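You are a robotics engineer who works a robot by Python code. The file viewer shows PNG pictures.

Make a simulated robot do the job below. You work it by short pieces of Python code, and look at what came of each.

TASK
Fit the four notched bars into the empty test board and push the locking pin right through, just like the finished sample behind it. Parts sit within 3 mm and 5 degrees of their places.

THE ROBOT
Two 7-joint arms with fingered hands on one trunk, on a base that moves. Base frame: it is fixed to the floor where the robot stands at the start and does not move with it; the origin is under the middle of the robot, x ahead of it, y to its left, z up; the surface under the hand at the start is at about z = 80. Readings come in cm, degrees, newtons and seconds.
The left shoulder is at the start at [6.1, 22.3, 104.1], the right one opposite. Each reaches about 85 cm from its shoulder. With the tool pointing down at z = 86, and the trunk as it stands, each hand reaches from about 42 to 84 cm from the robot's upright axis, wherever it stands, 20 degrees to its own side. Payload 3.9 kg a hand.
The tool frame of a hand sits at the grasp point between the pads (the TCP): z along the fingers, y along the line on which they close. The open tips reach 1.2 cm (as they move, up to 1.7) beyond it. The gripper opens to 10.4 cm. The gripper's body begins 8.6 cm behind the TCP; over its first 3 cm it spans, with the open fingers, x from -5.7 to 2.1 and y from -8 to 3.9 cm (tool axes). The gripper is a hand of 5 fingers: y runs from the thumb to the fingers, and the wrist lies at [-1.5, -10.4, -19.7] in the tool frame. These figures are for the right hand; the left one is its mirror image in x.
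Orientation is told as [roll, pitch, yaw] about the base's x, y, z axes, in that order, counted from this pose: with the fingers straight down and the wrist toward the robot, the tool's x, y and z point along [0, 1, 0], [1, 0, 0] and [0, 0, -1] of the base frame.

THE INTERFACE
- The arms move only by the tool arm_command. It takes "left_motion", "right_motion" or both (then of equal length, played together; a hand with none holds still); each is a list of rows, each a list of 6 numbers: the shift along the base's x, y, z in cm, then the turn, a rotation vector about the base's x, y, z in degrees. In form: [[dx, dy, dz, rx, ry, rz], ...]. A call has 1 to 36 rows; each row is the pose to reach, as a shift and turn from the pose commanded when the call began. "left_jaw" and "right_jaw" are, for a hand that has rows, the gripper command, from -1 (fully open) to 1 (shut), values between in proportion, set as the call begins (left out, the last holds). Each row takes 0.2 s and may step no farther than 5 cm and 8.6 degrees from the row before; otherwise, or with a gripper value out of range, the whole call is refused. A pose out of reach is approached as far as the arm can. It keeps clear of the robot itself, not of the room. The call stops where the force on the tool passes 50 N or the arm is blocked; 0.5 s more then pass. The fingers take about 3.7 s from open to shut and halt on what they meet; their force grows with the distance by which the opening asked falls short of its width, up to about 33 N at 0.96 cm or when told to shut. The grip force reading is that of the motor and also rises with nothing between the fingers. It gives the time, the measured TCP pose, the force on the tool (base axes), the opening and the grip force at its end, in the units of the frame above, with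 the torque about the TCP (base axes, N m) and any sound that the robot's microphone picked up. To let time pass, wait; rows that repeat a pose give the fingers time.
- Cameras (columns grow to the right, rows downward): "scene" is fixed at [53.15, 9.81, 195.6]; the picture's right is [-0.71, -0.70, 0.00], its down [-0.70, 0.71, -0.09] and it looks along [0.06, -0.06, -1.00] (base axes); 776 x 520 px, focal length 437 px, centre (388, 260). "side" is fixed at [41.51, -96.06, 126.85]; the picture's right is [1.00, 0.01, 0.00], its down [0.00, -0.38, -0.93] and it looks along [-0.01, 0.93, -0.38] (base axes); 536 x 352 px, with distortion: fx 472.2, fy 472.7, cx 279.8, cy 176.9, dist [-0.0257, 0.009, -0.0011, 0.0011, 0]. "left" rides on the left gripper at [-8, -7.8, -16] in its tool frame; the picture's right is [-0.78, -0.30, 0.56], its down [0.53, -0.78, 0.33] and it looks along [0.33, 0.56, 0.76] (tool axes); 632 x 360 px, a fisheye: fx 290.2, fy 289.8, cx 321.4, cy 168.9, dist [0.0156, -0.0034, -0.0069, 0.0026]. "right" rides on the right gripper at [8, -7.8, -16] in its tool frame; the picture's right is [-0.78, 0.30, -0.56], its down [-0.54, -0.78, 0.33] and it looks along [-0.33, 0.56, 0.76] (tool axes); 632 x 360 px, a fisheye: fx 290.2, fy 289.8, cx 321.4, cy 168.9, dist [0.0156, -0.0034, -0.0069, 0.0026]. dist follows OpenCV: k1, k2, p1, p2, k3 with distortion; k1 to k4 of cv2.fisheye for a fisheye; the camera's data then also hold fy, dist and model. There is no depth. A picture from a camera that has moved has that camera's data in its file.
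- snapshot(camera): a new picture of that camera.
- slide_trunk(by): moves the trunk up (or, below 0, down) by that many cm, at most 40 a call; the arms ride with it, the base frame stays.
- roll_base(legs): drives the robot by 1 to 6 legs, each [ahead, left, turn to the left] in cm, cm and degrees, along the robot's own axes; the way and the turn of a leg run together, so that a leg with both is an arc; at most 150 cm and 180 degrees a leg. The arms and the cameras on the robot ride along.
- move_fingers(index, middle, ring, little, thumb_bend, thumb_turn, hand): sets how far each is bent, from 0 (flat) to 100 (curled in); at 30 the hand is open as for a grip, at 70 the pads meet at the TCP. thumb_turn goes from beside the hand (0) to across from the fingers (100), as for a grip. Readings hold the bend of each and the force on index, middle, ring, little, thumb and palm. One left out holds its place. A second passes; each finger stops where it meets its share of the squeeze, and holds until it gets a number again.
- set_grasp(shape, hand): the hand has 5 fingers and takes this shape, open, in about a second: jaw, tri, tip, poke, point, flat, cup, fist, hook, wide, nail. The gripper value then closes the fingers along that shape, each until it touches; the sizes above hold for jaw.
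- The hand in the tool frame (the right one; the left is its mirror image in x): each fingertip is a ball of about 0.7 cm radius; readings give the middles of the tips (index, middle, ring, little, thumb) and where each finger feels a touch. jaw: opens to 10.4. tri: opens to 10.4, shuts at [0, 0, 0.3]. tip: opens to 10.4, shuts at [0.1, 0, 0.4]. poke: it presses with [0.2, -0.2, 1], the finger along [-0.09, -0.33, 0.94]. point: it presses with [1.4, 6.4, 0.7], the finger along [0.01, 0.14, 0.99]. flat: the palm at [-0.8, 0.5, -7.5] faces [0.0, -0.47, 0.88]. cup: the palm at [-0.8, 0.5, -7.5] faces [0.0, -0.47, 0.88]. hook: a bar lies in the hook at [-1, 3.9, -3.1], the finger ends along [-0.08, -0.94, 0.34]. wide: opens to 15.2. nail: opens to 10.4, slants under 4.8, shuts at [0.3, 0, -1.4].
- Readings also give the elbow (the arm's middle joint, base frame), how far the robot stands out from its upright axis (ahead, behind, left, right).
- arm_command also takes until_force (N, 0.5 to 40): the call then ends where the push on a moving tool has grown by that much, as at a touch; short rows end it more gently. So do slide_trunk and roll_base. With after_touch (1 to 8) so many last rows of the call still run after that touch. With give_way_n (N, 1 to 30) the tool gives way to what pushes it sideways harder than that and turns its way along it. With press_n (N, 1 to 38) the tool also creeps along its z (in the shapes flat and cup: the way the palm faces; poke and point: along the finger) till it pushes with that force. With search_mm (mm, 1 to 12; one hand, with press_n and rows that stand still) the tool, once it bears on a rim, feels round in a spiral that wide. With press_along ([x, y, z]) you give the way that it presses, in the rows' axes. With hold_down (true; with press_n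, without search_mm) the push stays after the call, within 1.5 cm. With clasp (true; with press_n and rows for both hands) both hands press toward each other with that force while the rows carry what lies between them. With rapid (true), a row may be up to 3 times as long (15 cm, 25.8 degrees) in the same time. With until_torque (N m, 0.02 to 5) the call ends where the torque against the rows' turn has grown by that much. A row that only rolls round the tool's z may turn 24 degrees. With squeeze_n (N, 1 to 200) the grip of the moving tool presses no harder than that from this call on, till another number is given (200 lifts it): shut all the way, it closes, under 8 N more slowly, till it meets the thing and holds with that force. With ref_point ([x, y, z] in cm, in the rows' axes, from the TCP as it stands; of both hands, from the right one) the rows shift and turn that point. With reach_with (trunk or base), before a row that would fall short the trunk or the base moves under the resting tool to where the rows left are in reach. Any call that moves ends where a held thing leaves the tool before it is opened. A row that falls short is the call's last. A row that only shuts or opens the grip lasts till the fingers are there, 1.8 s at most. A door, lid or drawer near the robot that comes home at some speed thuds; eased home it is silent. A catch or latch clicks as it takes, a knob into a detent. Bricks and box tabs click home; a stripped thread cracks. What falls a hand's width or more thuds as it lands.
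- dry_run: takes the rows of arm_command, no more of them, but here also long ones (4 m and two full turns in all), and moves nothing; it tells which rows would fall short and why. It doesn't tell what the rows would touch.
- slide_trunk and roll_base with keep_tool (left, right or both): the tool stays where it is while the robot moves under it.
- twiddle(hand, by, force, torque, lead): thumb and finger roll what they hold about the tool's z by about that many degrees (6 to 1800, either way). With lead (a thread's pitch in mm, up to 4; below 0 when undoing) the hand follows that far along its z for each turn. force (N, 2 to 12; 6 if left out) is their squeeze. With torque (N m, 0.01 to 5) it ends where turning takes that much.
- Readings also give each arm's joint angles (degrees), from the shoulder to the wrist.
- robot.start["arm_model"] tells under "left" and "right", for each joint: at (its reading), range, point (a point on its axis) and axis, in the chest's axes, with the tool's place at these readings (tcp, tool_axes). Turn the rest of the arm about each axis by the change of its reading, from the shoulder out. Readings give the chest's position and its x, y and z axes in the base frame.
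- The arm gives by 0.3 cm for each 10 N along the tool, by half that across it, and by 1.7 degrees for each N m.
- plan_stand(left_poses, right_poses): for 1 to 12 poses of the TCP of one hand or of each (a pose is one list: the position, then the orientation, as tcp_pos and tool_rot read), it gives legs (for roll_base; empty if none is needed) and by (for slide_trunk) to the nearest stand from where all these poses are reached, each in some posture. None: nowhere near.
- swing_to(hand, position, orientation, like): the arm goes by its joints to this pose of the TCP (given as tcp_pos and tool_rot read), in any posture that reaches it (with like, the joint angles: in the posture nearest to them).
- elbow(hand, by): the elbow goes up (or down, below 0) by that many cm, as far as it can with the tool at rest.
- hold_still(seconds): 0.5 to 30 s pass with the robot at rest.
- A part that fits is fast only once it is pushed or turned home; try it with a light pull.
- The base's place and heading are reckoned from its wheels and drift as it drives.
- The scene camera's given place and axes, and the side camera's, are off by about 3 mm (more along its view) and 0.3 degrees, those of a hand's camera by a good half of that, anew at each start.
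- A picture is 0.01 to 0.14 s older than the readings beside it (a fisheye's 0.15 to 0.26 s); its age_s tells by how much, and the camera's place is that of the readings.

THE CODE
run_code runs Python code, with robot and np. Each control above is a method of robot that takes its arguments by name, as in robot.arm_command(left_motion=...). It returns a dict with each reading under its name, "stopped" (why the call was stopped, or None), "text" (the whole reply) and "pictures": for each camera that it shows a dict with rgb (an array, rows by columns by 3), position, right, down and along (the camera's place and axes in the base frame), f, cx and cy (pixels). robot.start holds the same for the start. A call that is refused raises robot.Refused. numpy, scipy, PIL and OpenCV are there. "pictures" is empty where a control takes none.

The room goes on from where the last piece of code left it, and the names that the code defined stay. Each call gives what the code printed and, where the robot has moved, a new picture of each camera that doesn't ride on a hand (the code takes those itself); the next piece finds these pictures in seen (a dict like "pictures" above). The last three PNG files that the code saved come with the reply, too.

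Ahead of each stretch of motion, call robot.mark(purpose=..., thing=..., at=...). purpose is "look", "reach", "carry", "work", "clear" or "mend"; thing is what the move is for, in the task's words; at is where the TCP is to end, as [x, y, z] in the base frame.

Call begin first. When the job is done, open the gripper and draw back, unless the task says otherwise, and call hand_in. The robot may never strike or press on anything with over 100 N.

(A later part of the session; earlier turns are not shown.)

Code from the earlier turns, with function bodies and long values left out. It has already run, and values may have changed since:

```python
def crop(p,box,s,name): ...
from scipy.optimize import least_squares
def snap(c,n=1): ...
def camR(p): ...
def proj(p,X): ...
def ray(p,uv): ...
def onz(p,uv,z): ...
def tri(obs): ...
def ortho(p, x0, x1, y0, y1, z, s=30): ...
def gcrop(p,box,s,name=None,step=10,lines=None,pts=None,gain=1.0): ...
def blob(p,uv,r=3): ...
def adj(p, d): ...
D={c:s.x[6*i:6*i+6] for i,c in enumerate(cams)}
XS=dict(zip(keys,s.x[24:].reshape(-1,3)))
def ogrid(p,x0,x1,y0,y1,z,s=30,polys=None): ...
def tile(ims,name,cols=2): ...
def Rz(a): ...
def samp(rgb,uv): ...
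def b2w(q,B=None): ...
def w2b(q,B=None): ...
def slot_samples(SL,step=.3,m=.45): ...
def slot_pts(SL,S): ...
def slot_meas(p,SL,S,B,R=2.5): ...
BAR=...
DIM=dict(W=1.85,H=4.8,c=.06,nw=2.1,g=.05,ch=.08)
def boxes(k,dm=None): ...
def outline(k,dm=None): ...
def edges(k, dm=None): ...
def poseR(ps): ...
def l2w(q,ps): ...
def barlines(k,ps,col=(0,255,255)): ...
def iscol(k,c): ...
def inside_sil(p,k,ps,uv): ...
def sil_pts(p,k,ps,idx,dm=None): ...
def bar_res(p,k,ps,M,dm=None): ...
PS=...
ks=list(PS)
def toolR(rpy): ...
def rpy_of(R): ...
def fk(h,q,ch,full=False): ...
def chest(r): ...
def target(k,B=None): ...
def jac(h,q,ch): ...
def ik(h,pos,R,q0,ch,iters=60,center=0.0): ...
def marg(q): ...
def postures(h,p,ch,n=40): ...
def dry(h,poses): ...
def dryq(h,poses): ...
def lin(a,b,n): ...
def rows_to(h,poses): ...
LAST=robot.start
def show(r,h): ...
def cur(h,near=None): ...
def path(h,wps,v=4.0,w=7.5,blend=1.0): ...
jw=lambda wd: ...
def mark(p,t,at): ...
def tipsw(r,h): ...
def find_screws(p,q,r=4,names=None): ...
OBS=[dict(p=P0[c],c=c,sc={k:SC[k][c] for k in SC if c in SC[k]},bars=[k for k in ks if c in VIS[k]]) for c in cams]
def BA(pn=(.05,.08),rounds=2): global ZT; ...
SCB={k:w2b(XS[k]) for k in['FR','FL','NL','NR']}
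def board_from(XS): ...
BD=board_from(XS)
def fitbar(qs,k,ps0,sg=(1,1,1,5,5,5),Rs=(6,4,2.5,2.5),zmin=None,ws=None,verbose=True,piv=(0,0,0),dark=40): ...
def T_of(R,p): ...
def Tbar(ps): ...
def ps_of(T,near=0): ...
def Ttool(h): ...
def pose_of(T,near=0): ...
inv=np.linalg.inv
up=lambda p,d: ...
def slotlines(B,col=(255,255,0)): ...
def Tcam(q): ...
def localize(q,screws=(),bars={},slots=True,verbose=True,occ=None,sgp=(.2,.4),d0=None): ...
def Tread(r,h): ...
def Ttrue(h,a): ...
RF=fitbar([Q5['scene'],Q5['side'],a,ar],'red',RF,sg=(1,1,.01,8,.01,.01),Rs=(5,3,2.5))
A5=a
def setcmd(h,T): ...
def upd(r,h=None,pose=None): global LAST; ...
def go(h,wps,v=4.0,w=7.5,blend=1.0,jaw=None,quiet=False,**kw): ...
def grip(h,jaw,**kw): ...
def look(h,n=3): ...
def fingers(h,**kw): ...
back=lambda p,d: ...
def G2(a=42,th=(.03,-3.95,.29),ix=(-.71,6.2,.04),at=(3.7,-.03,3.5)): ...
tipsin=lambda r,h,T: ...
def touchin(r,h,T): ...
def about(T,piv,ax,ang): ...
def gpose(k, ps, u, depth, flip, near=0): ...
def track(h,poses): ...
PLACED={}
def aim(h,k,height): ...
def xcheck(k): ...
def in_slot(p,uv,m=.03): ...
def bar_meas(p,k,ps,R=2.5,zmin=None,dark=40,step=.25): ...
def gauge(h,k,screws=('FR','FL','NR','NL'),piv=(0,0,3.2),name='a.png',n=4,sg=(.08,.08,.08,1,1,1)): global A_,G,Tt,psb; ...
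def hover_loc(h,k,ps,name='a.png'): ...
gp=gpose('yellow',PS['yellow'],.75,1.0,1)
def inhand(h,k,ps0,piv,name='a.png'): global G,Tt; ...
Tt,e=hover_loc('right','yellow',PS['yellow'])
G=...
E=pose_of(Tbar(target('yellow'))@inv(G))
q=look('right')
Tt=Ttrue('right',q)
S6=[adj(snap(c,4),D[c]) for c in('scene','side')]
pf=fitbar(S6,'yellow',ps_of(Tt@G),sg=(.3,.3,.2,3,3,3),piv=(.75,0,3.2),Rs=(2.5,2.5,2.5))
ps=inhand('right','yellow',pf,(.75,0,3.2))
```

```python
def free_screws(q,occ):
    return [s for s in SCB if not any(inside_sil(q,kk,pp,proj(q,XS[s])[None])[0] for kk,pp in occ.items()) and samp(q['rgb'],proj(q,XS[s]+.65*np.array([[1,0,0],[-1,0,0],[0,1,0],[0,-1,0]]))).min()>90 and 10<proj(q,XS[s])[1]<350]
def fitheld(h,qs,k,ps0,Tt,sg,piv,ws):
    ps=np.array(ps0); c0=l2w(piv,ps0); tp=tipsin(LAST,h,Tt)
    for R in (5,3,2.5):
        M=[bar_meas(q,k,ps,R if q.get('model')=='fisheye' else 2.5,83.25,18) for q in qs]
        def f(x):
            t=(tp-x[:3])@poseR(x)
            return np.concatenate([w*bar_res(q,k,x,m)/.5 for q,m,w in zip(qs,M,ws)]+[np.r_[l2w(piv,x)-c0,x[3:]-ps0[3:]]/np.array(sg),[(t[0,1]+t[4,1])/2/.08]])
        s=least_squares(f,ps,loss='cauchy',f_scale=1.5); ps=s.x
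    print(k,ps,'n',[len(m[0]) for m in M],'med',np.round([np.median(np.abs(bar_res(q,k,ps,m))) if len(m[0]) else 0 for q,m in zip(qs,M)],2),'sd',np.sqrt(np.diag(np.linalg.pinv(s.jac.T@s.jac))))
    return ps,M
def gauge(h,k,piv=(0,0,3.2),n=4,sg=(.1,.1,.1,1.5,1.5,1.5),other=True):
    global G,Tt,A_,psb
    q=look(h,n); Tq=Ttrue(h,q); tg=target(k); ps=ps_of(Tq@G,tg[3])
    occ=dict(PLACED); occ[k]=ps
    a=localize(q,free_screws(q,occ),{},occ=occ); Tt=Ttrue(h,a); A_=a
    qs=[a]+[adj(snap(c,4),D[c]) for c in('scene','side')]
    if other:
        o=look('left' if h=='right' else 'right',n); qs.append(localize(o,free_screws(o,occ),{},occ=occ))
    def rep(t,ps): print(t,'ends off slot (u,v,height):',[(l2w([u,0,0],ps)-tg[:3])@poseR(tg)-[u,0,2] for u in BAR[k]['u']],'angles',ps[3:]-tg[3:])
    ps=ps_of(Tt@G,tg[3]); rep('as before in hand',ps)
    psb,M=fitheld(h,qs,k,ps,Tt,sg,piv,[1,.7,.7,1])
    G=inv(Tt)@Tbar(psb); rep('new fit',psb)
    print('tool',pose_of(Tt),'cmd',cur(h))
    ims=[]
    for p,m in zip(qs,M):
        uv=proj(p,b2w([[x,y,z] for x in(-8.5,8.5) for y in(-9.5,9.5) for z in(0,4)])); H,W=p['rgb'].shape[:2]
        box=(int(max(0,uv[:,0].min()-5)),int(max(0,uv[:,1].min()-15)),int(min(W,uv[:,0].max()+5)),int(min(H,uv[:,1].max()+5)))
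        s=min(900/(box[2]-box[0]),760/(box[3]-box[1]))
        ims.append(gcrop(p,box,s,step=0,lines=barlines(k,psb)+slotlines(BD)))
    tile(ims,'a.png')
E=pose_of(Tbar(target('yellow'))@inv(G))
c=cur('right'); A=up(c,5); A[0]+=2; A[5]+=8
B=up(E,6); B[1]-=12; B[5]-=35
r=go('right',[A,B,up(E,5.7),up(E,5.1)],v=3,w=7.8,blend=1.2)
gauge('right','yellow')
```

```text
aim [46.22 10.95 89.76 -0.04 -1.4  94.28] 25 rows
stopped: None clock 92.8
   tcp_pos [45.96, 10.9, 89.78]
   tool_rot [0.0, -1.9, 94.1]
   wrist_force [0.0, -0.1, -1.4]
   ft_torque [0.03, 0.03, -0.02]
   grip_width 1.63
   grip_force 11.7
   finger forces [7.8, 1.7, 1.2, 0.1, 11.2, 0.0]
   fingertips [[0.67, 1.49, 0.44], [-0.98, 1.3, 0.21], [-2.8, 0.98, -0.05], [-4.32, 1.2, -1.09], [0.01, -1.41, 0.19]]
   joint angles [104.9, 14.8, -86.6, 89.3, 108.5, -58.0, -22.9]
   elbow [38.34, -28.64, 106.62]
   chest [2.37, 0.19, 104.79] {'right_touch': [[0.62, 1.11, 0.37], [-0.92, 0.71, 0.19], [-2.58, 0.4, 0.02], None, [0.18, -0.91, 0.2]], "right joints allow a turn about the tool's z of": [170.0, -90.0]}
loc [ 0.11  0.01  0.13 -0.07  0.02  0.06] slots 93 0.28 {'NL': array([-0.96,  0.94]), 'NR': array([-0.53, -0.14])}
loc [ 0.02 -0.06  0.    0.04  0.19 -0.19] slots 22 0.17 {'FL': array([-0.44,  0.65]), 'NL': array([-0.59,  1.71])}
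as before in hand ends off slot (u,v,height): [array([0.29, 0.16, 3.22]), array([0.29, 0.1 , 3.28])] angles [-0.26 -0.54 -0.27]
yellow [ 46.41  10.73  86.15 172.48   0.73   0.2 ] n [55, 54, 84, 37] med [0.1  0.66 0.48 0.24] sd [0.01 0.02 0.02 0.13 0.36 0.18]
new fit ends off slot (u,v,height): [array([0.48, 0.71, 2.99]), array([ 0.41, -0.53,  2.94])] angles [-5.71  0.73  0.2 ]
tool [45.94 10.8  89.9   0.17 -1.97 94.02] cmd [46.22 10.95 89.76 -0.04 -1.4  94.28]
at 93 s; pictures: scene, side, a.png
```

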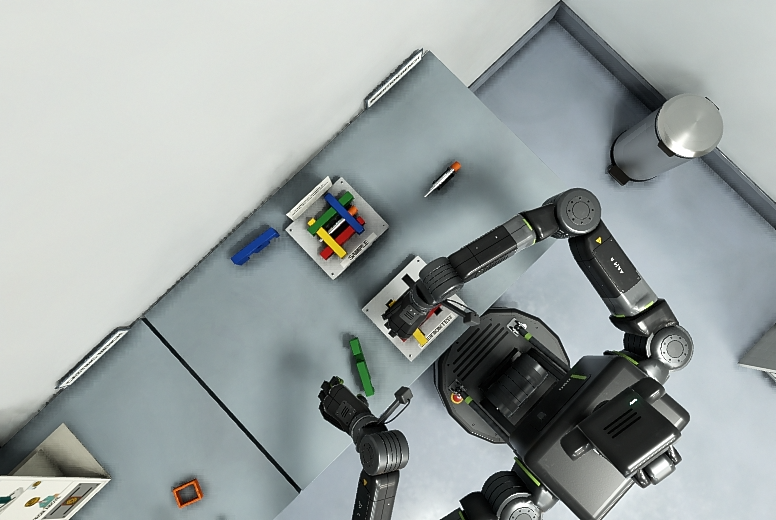

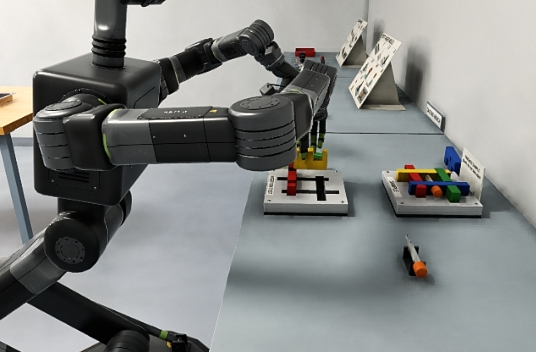

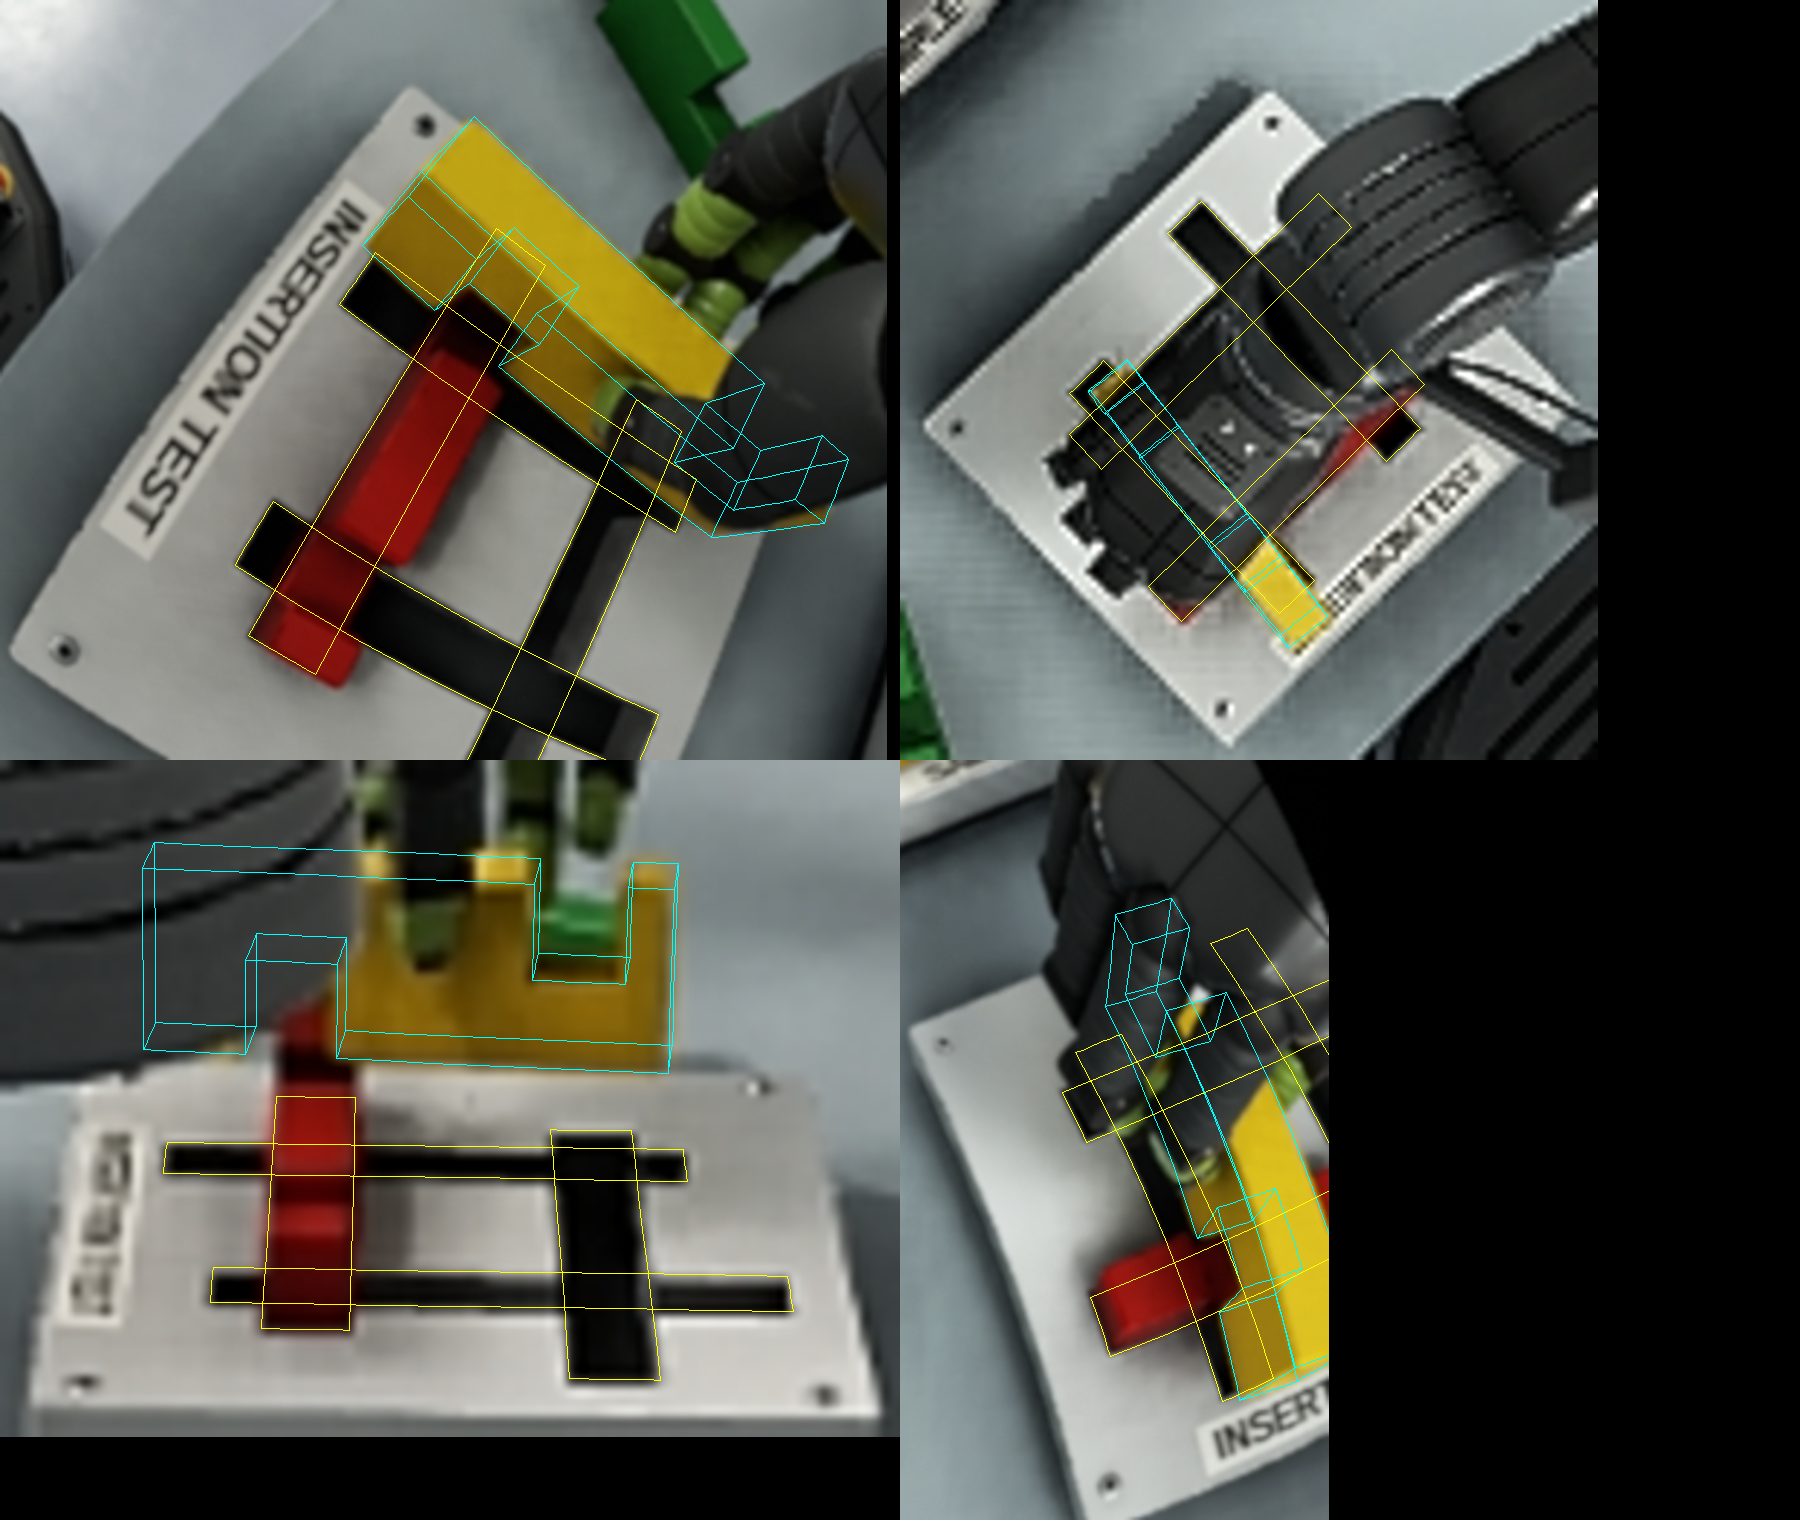

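```python
p1=aim('right','yellow',.6)
r=go('right',[up(p1,1.6),p1],v=.8,w=4,blend=.6)
gauge('right','yellow')
```

```text
aim [46.4  10.85 87.54  0.22 -2.72 99.73] 6 rows
stopped: None clock 95.1
   tcp_pos [46.37, 10.76, 87.39]
   tool_rot [0.2, -2.2, 99.7]
   wrist_force [0.8, -0.1, 0.2]
   ft_torque [0.02, 0.03, 0.04]
   grip_width 1.46
   grip_force 10.0
   finger forces [6.8, 1.2, 1.6, 0.0, 10.0, 0.0]
   fingertips [[0.66, 1.39, 0.4], [-1.01, 1.29, 0.35], [-2.8, 0.98, -0.05], [-4.32, 1.2, -1.09], [-0.11, -1.47, 0.3]]
   joint angles [100.8, 13.9, -85.6, 85.9, 109.9, -60.1, -32.1]
   elbow [38.2, -27.98, 104.44]
   chest [2.4, 0.18, 104.79] {'right_touch': [[0.73, 1.0, 0.39], [-0.99, 0.73, 0.13], [-2.72, 0.51, 0.02], None, [0.09, -1.13, 0.11]], "right joints allow a turn about the tool's z of": [180.0, -90.0]}
loc [ 0.24 -0.08  0.06 -0.02 -0.26  0.28] slots 69 0.33 {'NL': array([-0.6 , -0.15]), 'NR': array([-0.7 , -0.11])}
loc [-0.03 -0.06 -0.18 -0.11  0.03  0.04] slots 12 0.18 {'FL': array([-0.33, -0.03]), 'NL': array([-0.54,  0.03])}
as before in hand ends off slot (u,v,height): [array([0.04, 0.15, 0.49]), array([0.04, 0.09, 0.55])] angles [-0.3   0.68 -0.29]
yellow [ 46.83  10.64  83.9  181.73   0.03  -0.91] n [46, 37, 54, 26] med [0.32 0.49 0.38 0.33] sd [0.02 0.03 0.02 0.2  0.38 0.24]
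new fit ends off slot (u,v,height): [array([ 0.03, -0.11,  0.63]), array([0.01, 0.66, 0.83])] angles [ 3.53  0.03 -0.91]
tool [46.38 10.77 87.46  0.64 -2.12 99.41] cmd [46.4  10.85 87.54  0.22 -2.72 99.73]
at 95 s; pictures: scene, side, a.png
```

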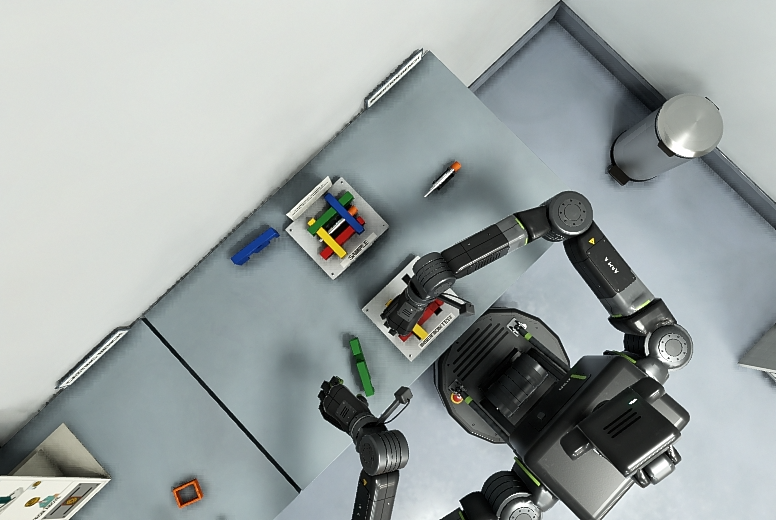

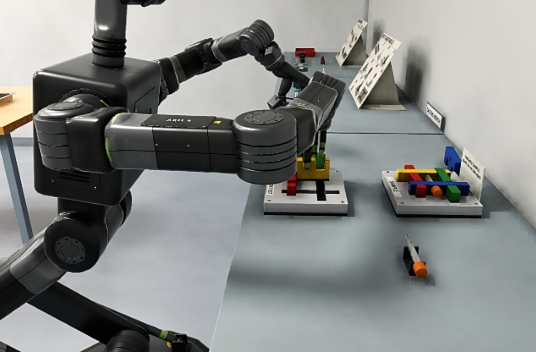

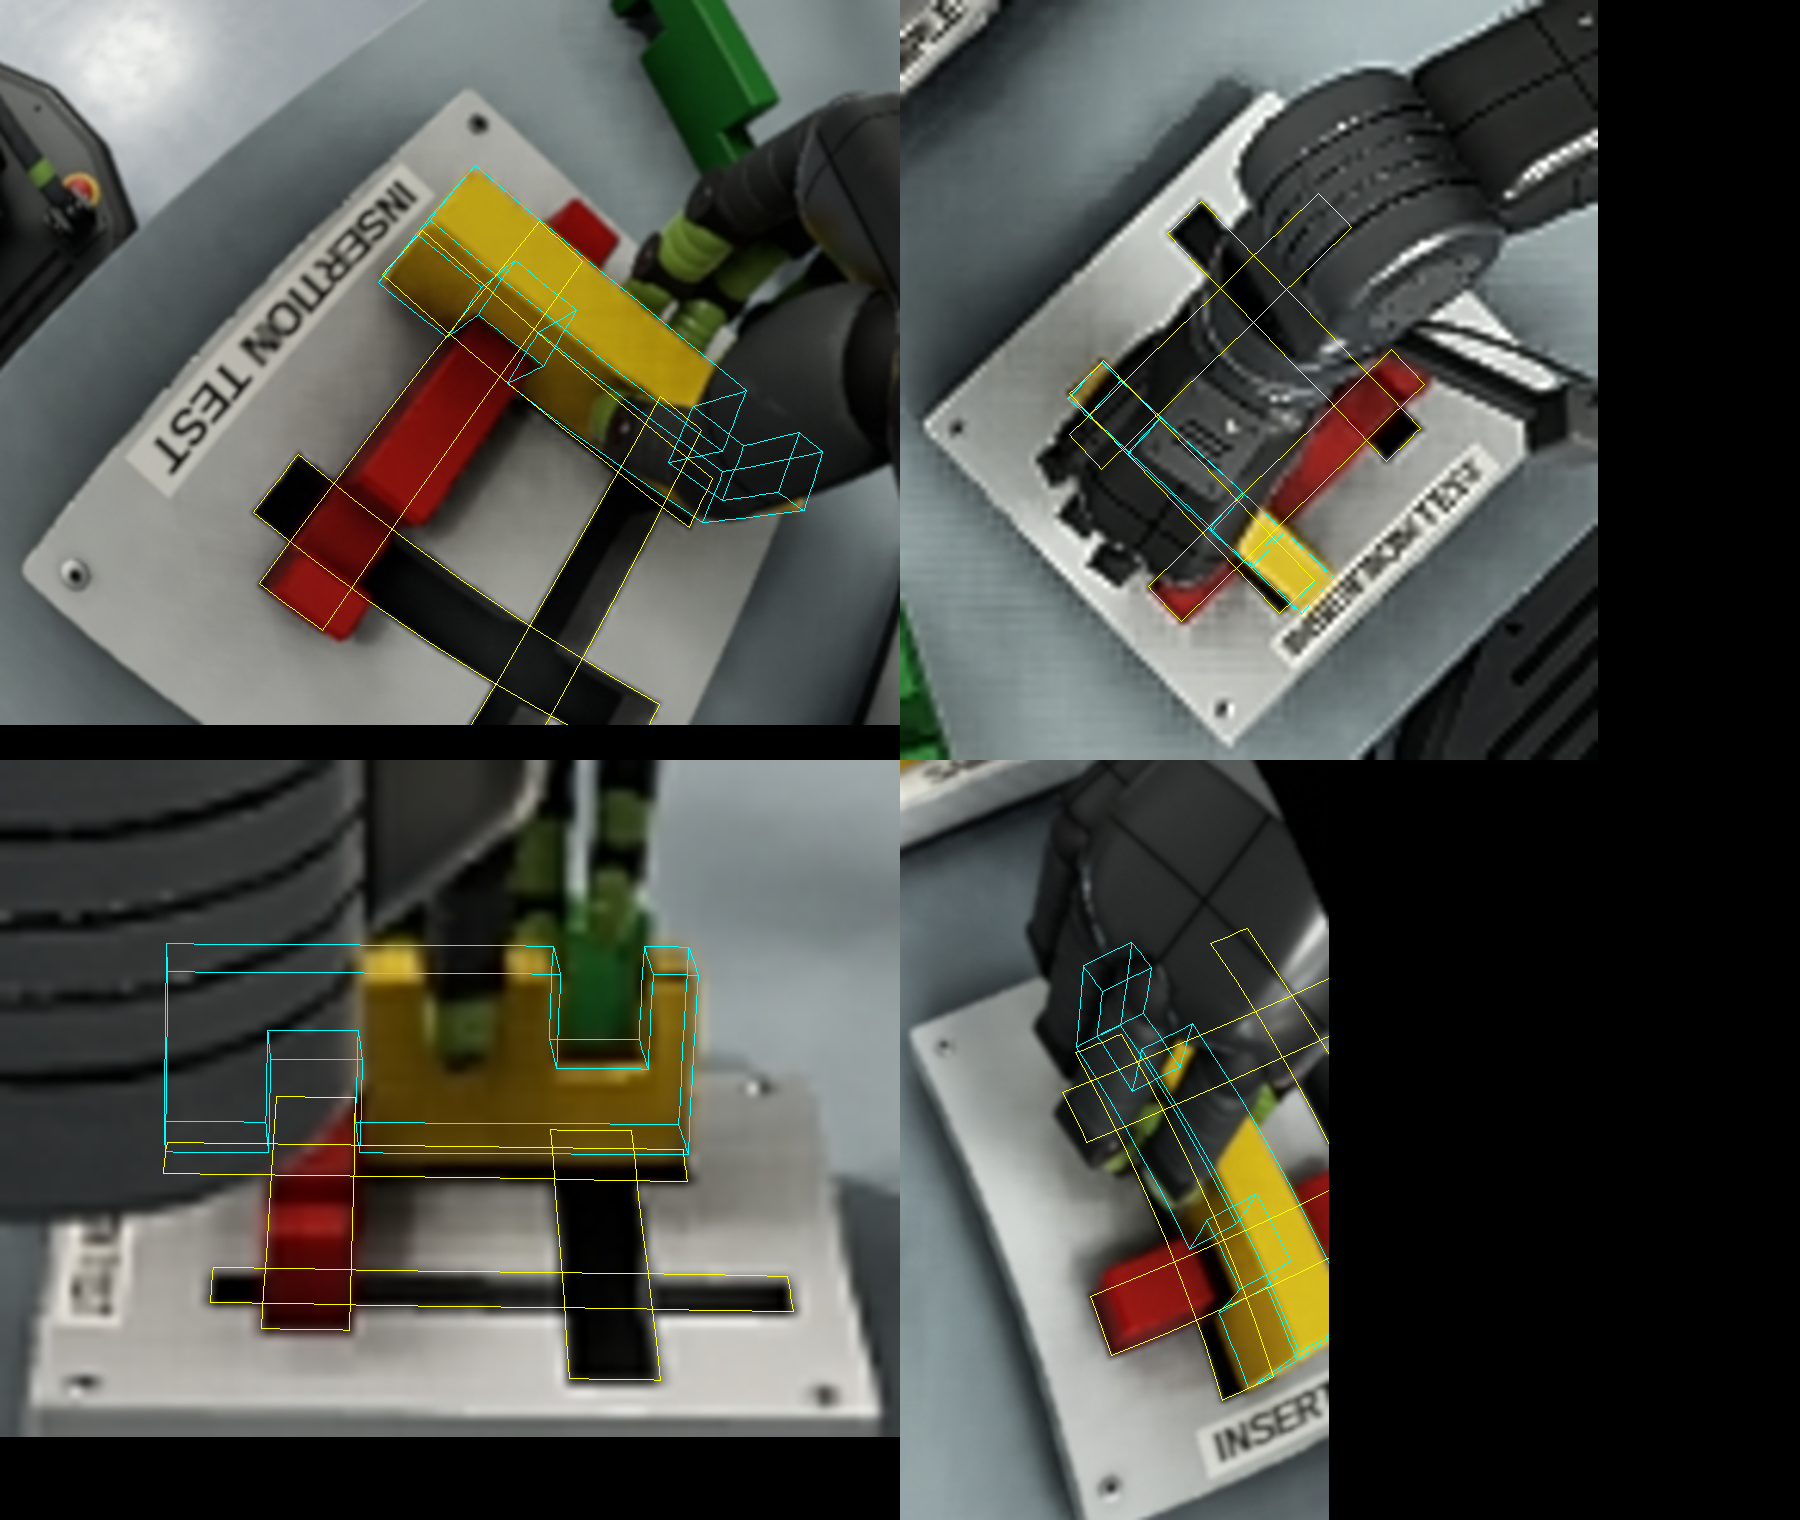

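```python
# refine the bar's sizes from well-localised pictures
views=[(adj(o['p'],D[o['c']]+o['d']),k,PS[k] if k!='yellow' else np.array([41.74,-39.5,80.22,20.05,0,0])) for o in OBS for k in o['bars']]+[(A5,'red',RF),(A5,'green',PS['green']),(A_,'green',PS['green'])]
M=[bar_meas(q,k,ps,2.5) for q,k,ps in views]
cn=lambda q:0 if 'model' not in q else 1 if q['model']=='radial' else 2
def f(x):
    dm=dict(DIM,W=x[0],H=x[1],c=x[2],nw=x[3],ch=x[4]); r=[]
    for (q,k,ps),m in zip(views,M):
        i=ks.index(k); d=x[9+2*i:11+2*i]
        r.append(bar_res(q,k,ps+[d[0],d[1],x[5],0,0,0],m,dm)+x[6+cn(q)])
    return np.concatenate(r)
s=least_squares(f,np.r_[1.95,4.55,.04,2.17,.08,np.zeros(12)],loss='soft_l1',f_scale=.3); print(np.round(s.x,3).tolist(),np.sqrt(np.diag(np.linalg.pinv(s.jac.T@s.jac)))*.3)
sd=adj(snap('side',8),D['side'])
tile([gcrop(sd,(280,145,340,195),14,step=5,lines=barlines('yellow',psb)+slotlines(BD)),gcrop(A_,(215,110,405,290),4.2,lines=barlines('yellow',psb),gain=1.3)],'a.png')
```

```text
[2.02, 4.704, 0.011, 2.1, 0.191, -0.088, 0.084, -0.015, -0.082, 0.014, 0.007, 0.003, -0.002, 0.015, 0.008, 0.003, 0.003] [0.01 0.02 0.01 0.01 0.01 0.01 0.02 0.03 0.03 0.   0.   0.   0.   0.01 0.   0.01 0.01]
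at 95 s; pictures: a.png
```

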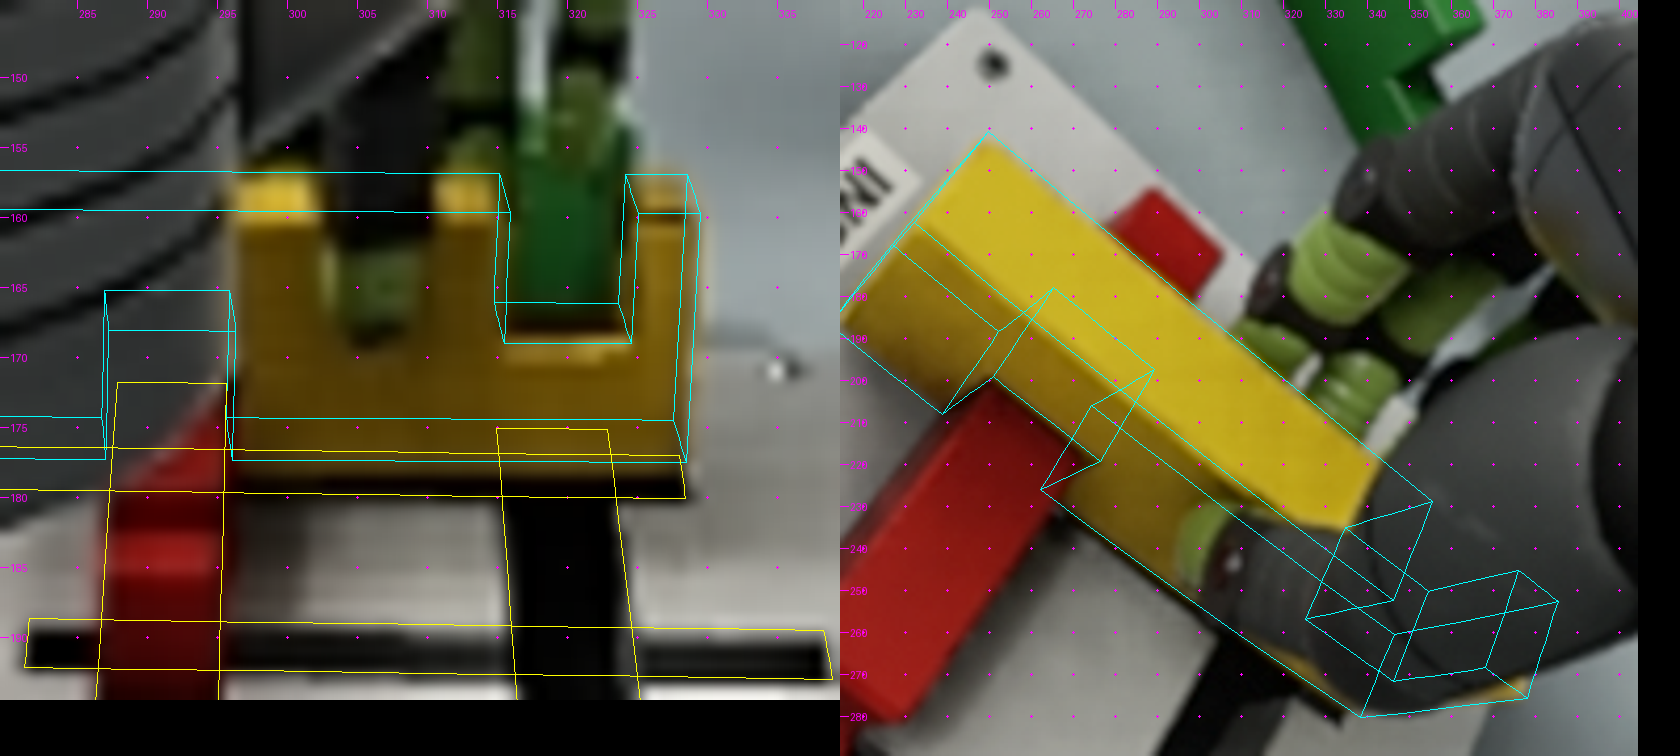

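```python
psb2=psb+[0,.06,-.15,0,0,0]; G=inv(Tt)@Tbar(psb2)
p1=aim('right','yellow',.3)
r=go('right',[p1],v=.5,w=2)
gauge('right','yellow',sg=(.07,.07,.03,2,1,1))
```

```text
aim [46.35 10.98 87.18 -0.26 -2.03 95.91] 4 rows
stopped: None clock 96.3
   tcp_pos [46.28, 10.95, 87.1]
   tool_rot [-0.7, -2.2, 96.5]
   wrist_force [0.4, -0.1, -0.5]
   ft_torque [-0.01, -0.01, -0.02]
   grip_width 1.66
   grip_force 12.0
   finger forces [7.6, 1.1, 1.1, 0.1, 10.3, 0.0]
   fingertips [[0.66, 1.39, 0.4], [-1.09, 1.27, 0.19], [-2.79, 1.12, 0.08], [-4.32, 1.2, -1.09], [-0.14, -1.41, 0.24]]
   joint angles [101.4, 14.6, -86.8, 88.5, 106.9, -57.2, -27.1]
   elbow [38.1, -28.5, 104.87]
   chest [2.4, 0.19, 104.79] {'right_touch': [[0.74, 0.98, 0.43], [-1.0, 0.74, 0.2], [-2.69, 0.53, 0.19], None, [0.06, -1.13, 0.1]], "right joints allow a turn about the tool's z of": [180.0, -100.0]}
loc [ 0.31  0.04  0.14  0.02 -0.17  0.  ] slots 66 0.39 {'NL': array([-0.79, -0.22]), 'NR': array([-0.68, -0.21])}
loc [-0.01 -0.05 -0.21 -0.25  0.01 -0.17] slots 9 0.2 {'FL': array([-0.09, -0.04]), 'NL': array([-0.88,  0.17])}
as before in hand ends off slot (u,v,height): [array([-0.01, -0.02,  0.39]), array([-0.01,  0.12,  0.32])] angles [ 0.62 -0.12  0.31]
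yellow [ 46.76  10.39  83.74 180.48   6.24  -1.72] n [46, 37, 56, 27] med [0.23 0.38 0.59 0.19] sd [0.01 0.04 0.02 0.32 0.65 0.3 ]
new fit ends off slot (u,v,height): [array([0.1 , 0.26, 0.4 ]), array([0.08, 0.76, 0.77])] angles [ 2.29  6.24 -1.72]
tool [46.34 10.92 87.24 -0.58 -2.11 96.54] cmd [46.35 10.98 87.18 -0.26 -2.03 95.91]
at 96 s; pictures: scene, side, a.png
```

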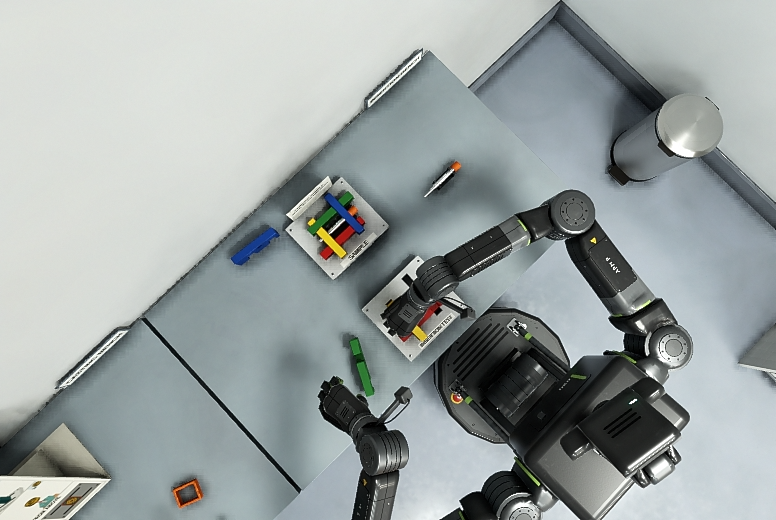

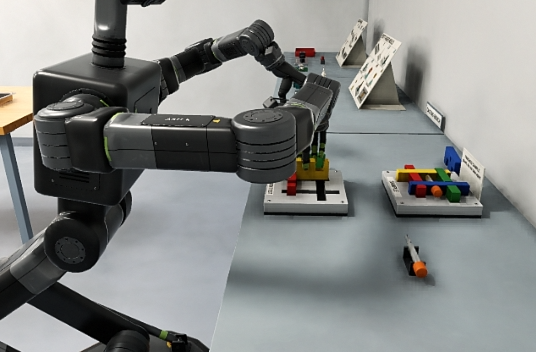

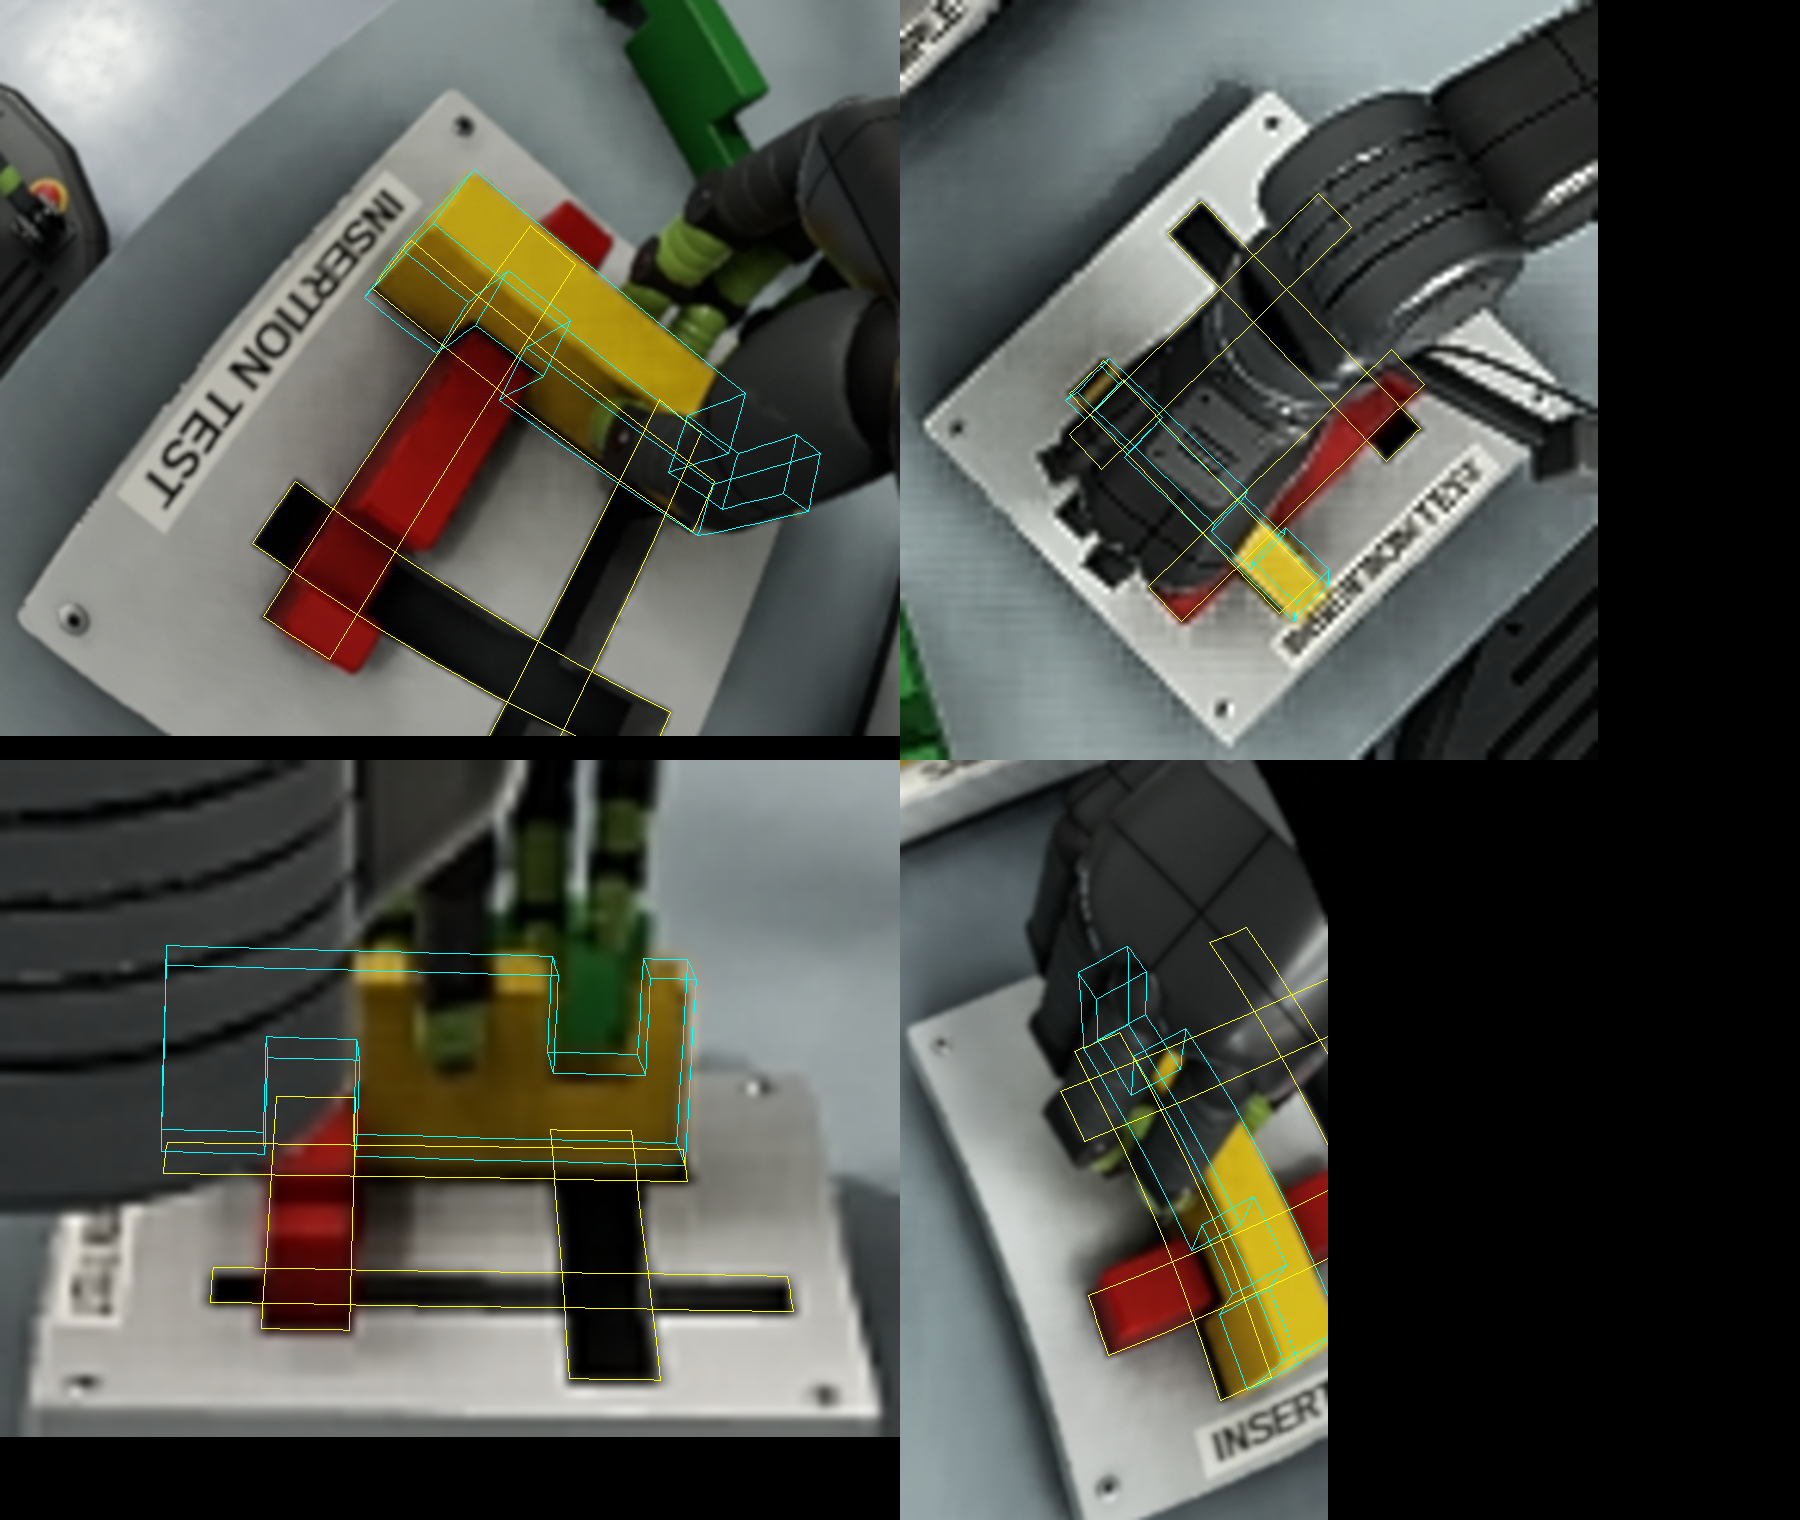

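```python
def bar_meas(p,k,ps,R=2.5,zmin=None,dark=40,step=.25):
    E=edges(k); o=(p['position']-ps[:3])@poseR(ps); idx=[]
    for i,(a,b,n1,n2,cv) in enumerate(E):
        if not cv or np.dot(n1,o-a)*np.dot(n2,o-a)>0: continue
        L=np.linalg.norm(b-a); idx+=[(i,t/L) for t in np.arange(.35,L-.34,step)]
    idx=np.array(idx); q,T,m=sil_pts(p,k,ps,idx)
    uv=proj(p,q); t=proj(p,q+.001*T)-uv; n=np.c_[t[:,1],-t[:,0]]; n/=np.linalg.norm(n,axis=1)[:,None]
    n*=np.sign(((proj(p,q+.01*m)-uv)*n).sum(1))[:,None]
    H,W=p['rgb'].shape[:2]
    ok=(uv[:,0]>R+1)&(uv[:,0]<W-R-2)&(uv[:,1]>R+1)&(uv[:,1]<H-R-2)
    if p.get('model')=='fisheye': ok&=np.hypot(uv[:,0]-p['cx'],uv[:,1]-p['cy'])<320
    ok&=~inside_sil(p,k,ps,uv+n*(R+1))&~inside_sil(p,k,ps,uv+n*1.2)&inside_sil(p,k,ps,uv-n*(R+.5))
    if zmin is not None: ok&=q[:,2]>zmin
    for kk,pp in PLACED.items():
        if kk==k: continue
        oo=(p['position']-pp[:3])@poseR(pp); d=(q-pp[:3])@poseR(pp)-oo; w=DIM['W']/2+.15
        for b in boxes(kk):
            lo=(np.array([b[0]-.1,-w,b[2]])-oo)/d; hi=(np.array([b[1]+.1,w,b[3]+.1])-oo)/d; t0=np.minimum(lo,hi).max(1)
            ok&=~((t0<np.maximum(lo,hi).min(1))&(t0<1))
    s=np.linspace(-R,R,41); g=samp(p['rgb'],uv[:,None]+s[None,:,None]*n[:,None])
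    ci=g[:,:3].mean(1); co=g[:,-3:].mean(1); h=ci/(np.linalg.norm(ci,axis=1)[:,None]+1e-6)
    def cross(a):
        a=np.clip(a,0,1); j=np.clip((a<.5).sum(1),1,40); r=np.arange(len(a)); a0,a1=a[r,j-1],a[r,j]
        return s[j-1]+np.clip((.5-a0)/(a1-a0+1e-9),0,1)*(s[1]-s[0])
    v=co-(co*h).sum(1)[:,None]*h; vn=np.linalg.norm(v,axis=1)
    e1=cross((g*v[:,None]).sum(-1)/(vn**2+1e-6)[:,None])
    ch=lambda c:c-c.mean(-1,keepdims=True); dc=ch(co)-ch(ci); dn=np.linalg.norm(dc,axis=1)
    e2=cross(((ch(g)-ch(ci)[:,None])*dc[:,None]).sum(-1)/(dn**2+1e-6)[:,None])
    e=np.where((vn>25)&(np.abs(e1-e2)<1),(e1+e2)/2,e2)
    ok&=iscol(k,ci)&~iscol(k,co)&(dn>14)
    return idx[ok],(uv+e[:,None]*n)[ok],n[ok]
G=inv(T_of(toolR([.64,-2.12,99.41]),[46.38,10.77,87.46]))@Tbar(psb2)
gauge('right','yellow',sg=(.07,.07,.05,2,1,1))
gcrop(A_,(205,110,405,300),6,'b.png',lines=barlines('yellow',psb)+slotlines(BD),gain=1.3,step=0,pts=bar_meas(A_,'yellow',psb,2.5,83.25)[1])
```

```text
loc [ 0.3   0.05  0.14  0.03 -0.12  0.  ] slots 65 0.37 {'NL': array([-0.84, -0.21]), 'NR': array([-0.69, -0.17])}
loc [-0.04 -0.04 -0.19 -0.19  0.05 -0.14] slots 7 0.14 {'FL': array([-0.07, -0.02]), 'NL': array([-0.65,  0.14])}
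as before in hand ends off slot (u,v,height): [array([-0.01, -0.02,  0.4 ]), array([-0.01,  0.11,  0.33])] angles [ 0.61 -0.15  0.33]
yellow [ 46.75  10.77  83.66 179.07   0.05  -0.84] n [84, 55, 87, 56] med [0.21 0.33 0.41 0.31] sd [0.01 0.02 0.02 0.17 0.2  0.23]
new fit ends off slot (u,v,height): [array([0.11, 0.02, 0.39]), array([0.1 , 0.21, 0.58])] angles [ 0.87  0.05 -0.84]
tool [46.34 10.92 87.25 -0.61 -2.14 96.53] cmd [46.35 10.98 87.18 -0.26 -2.03 95.91]
at 96 s; pictures: a.png, b.png
```

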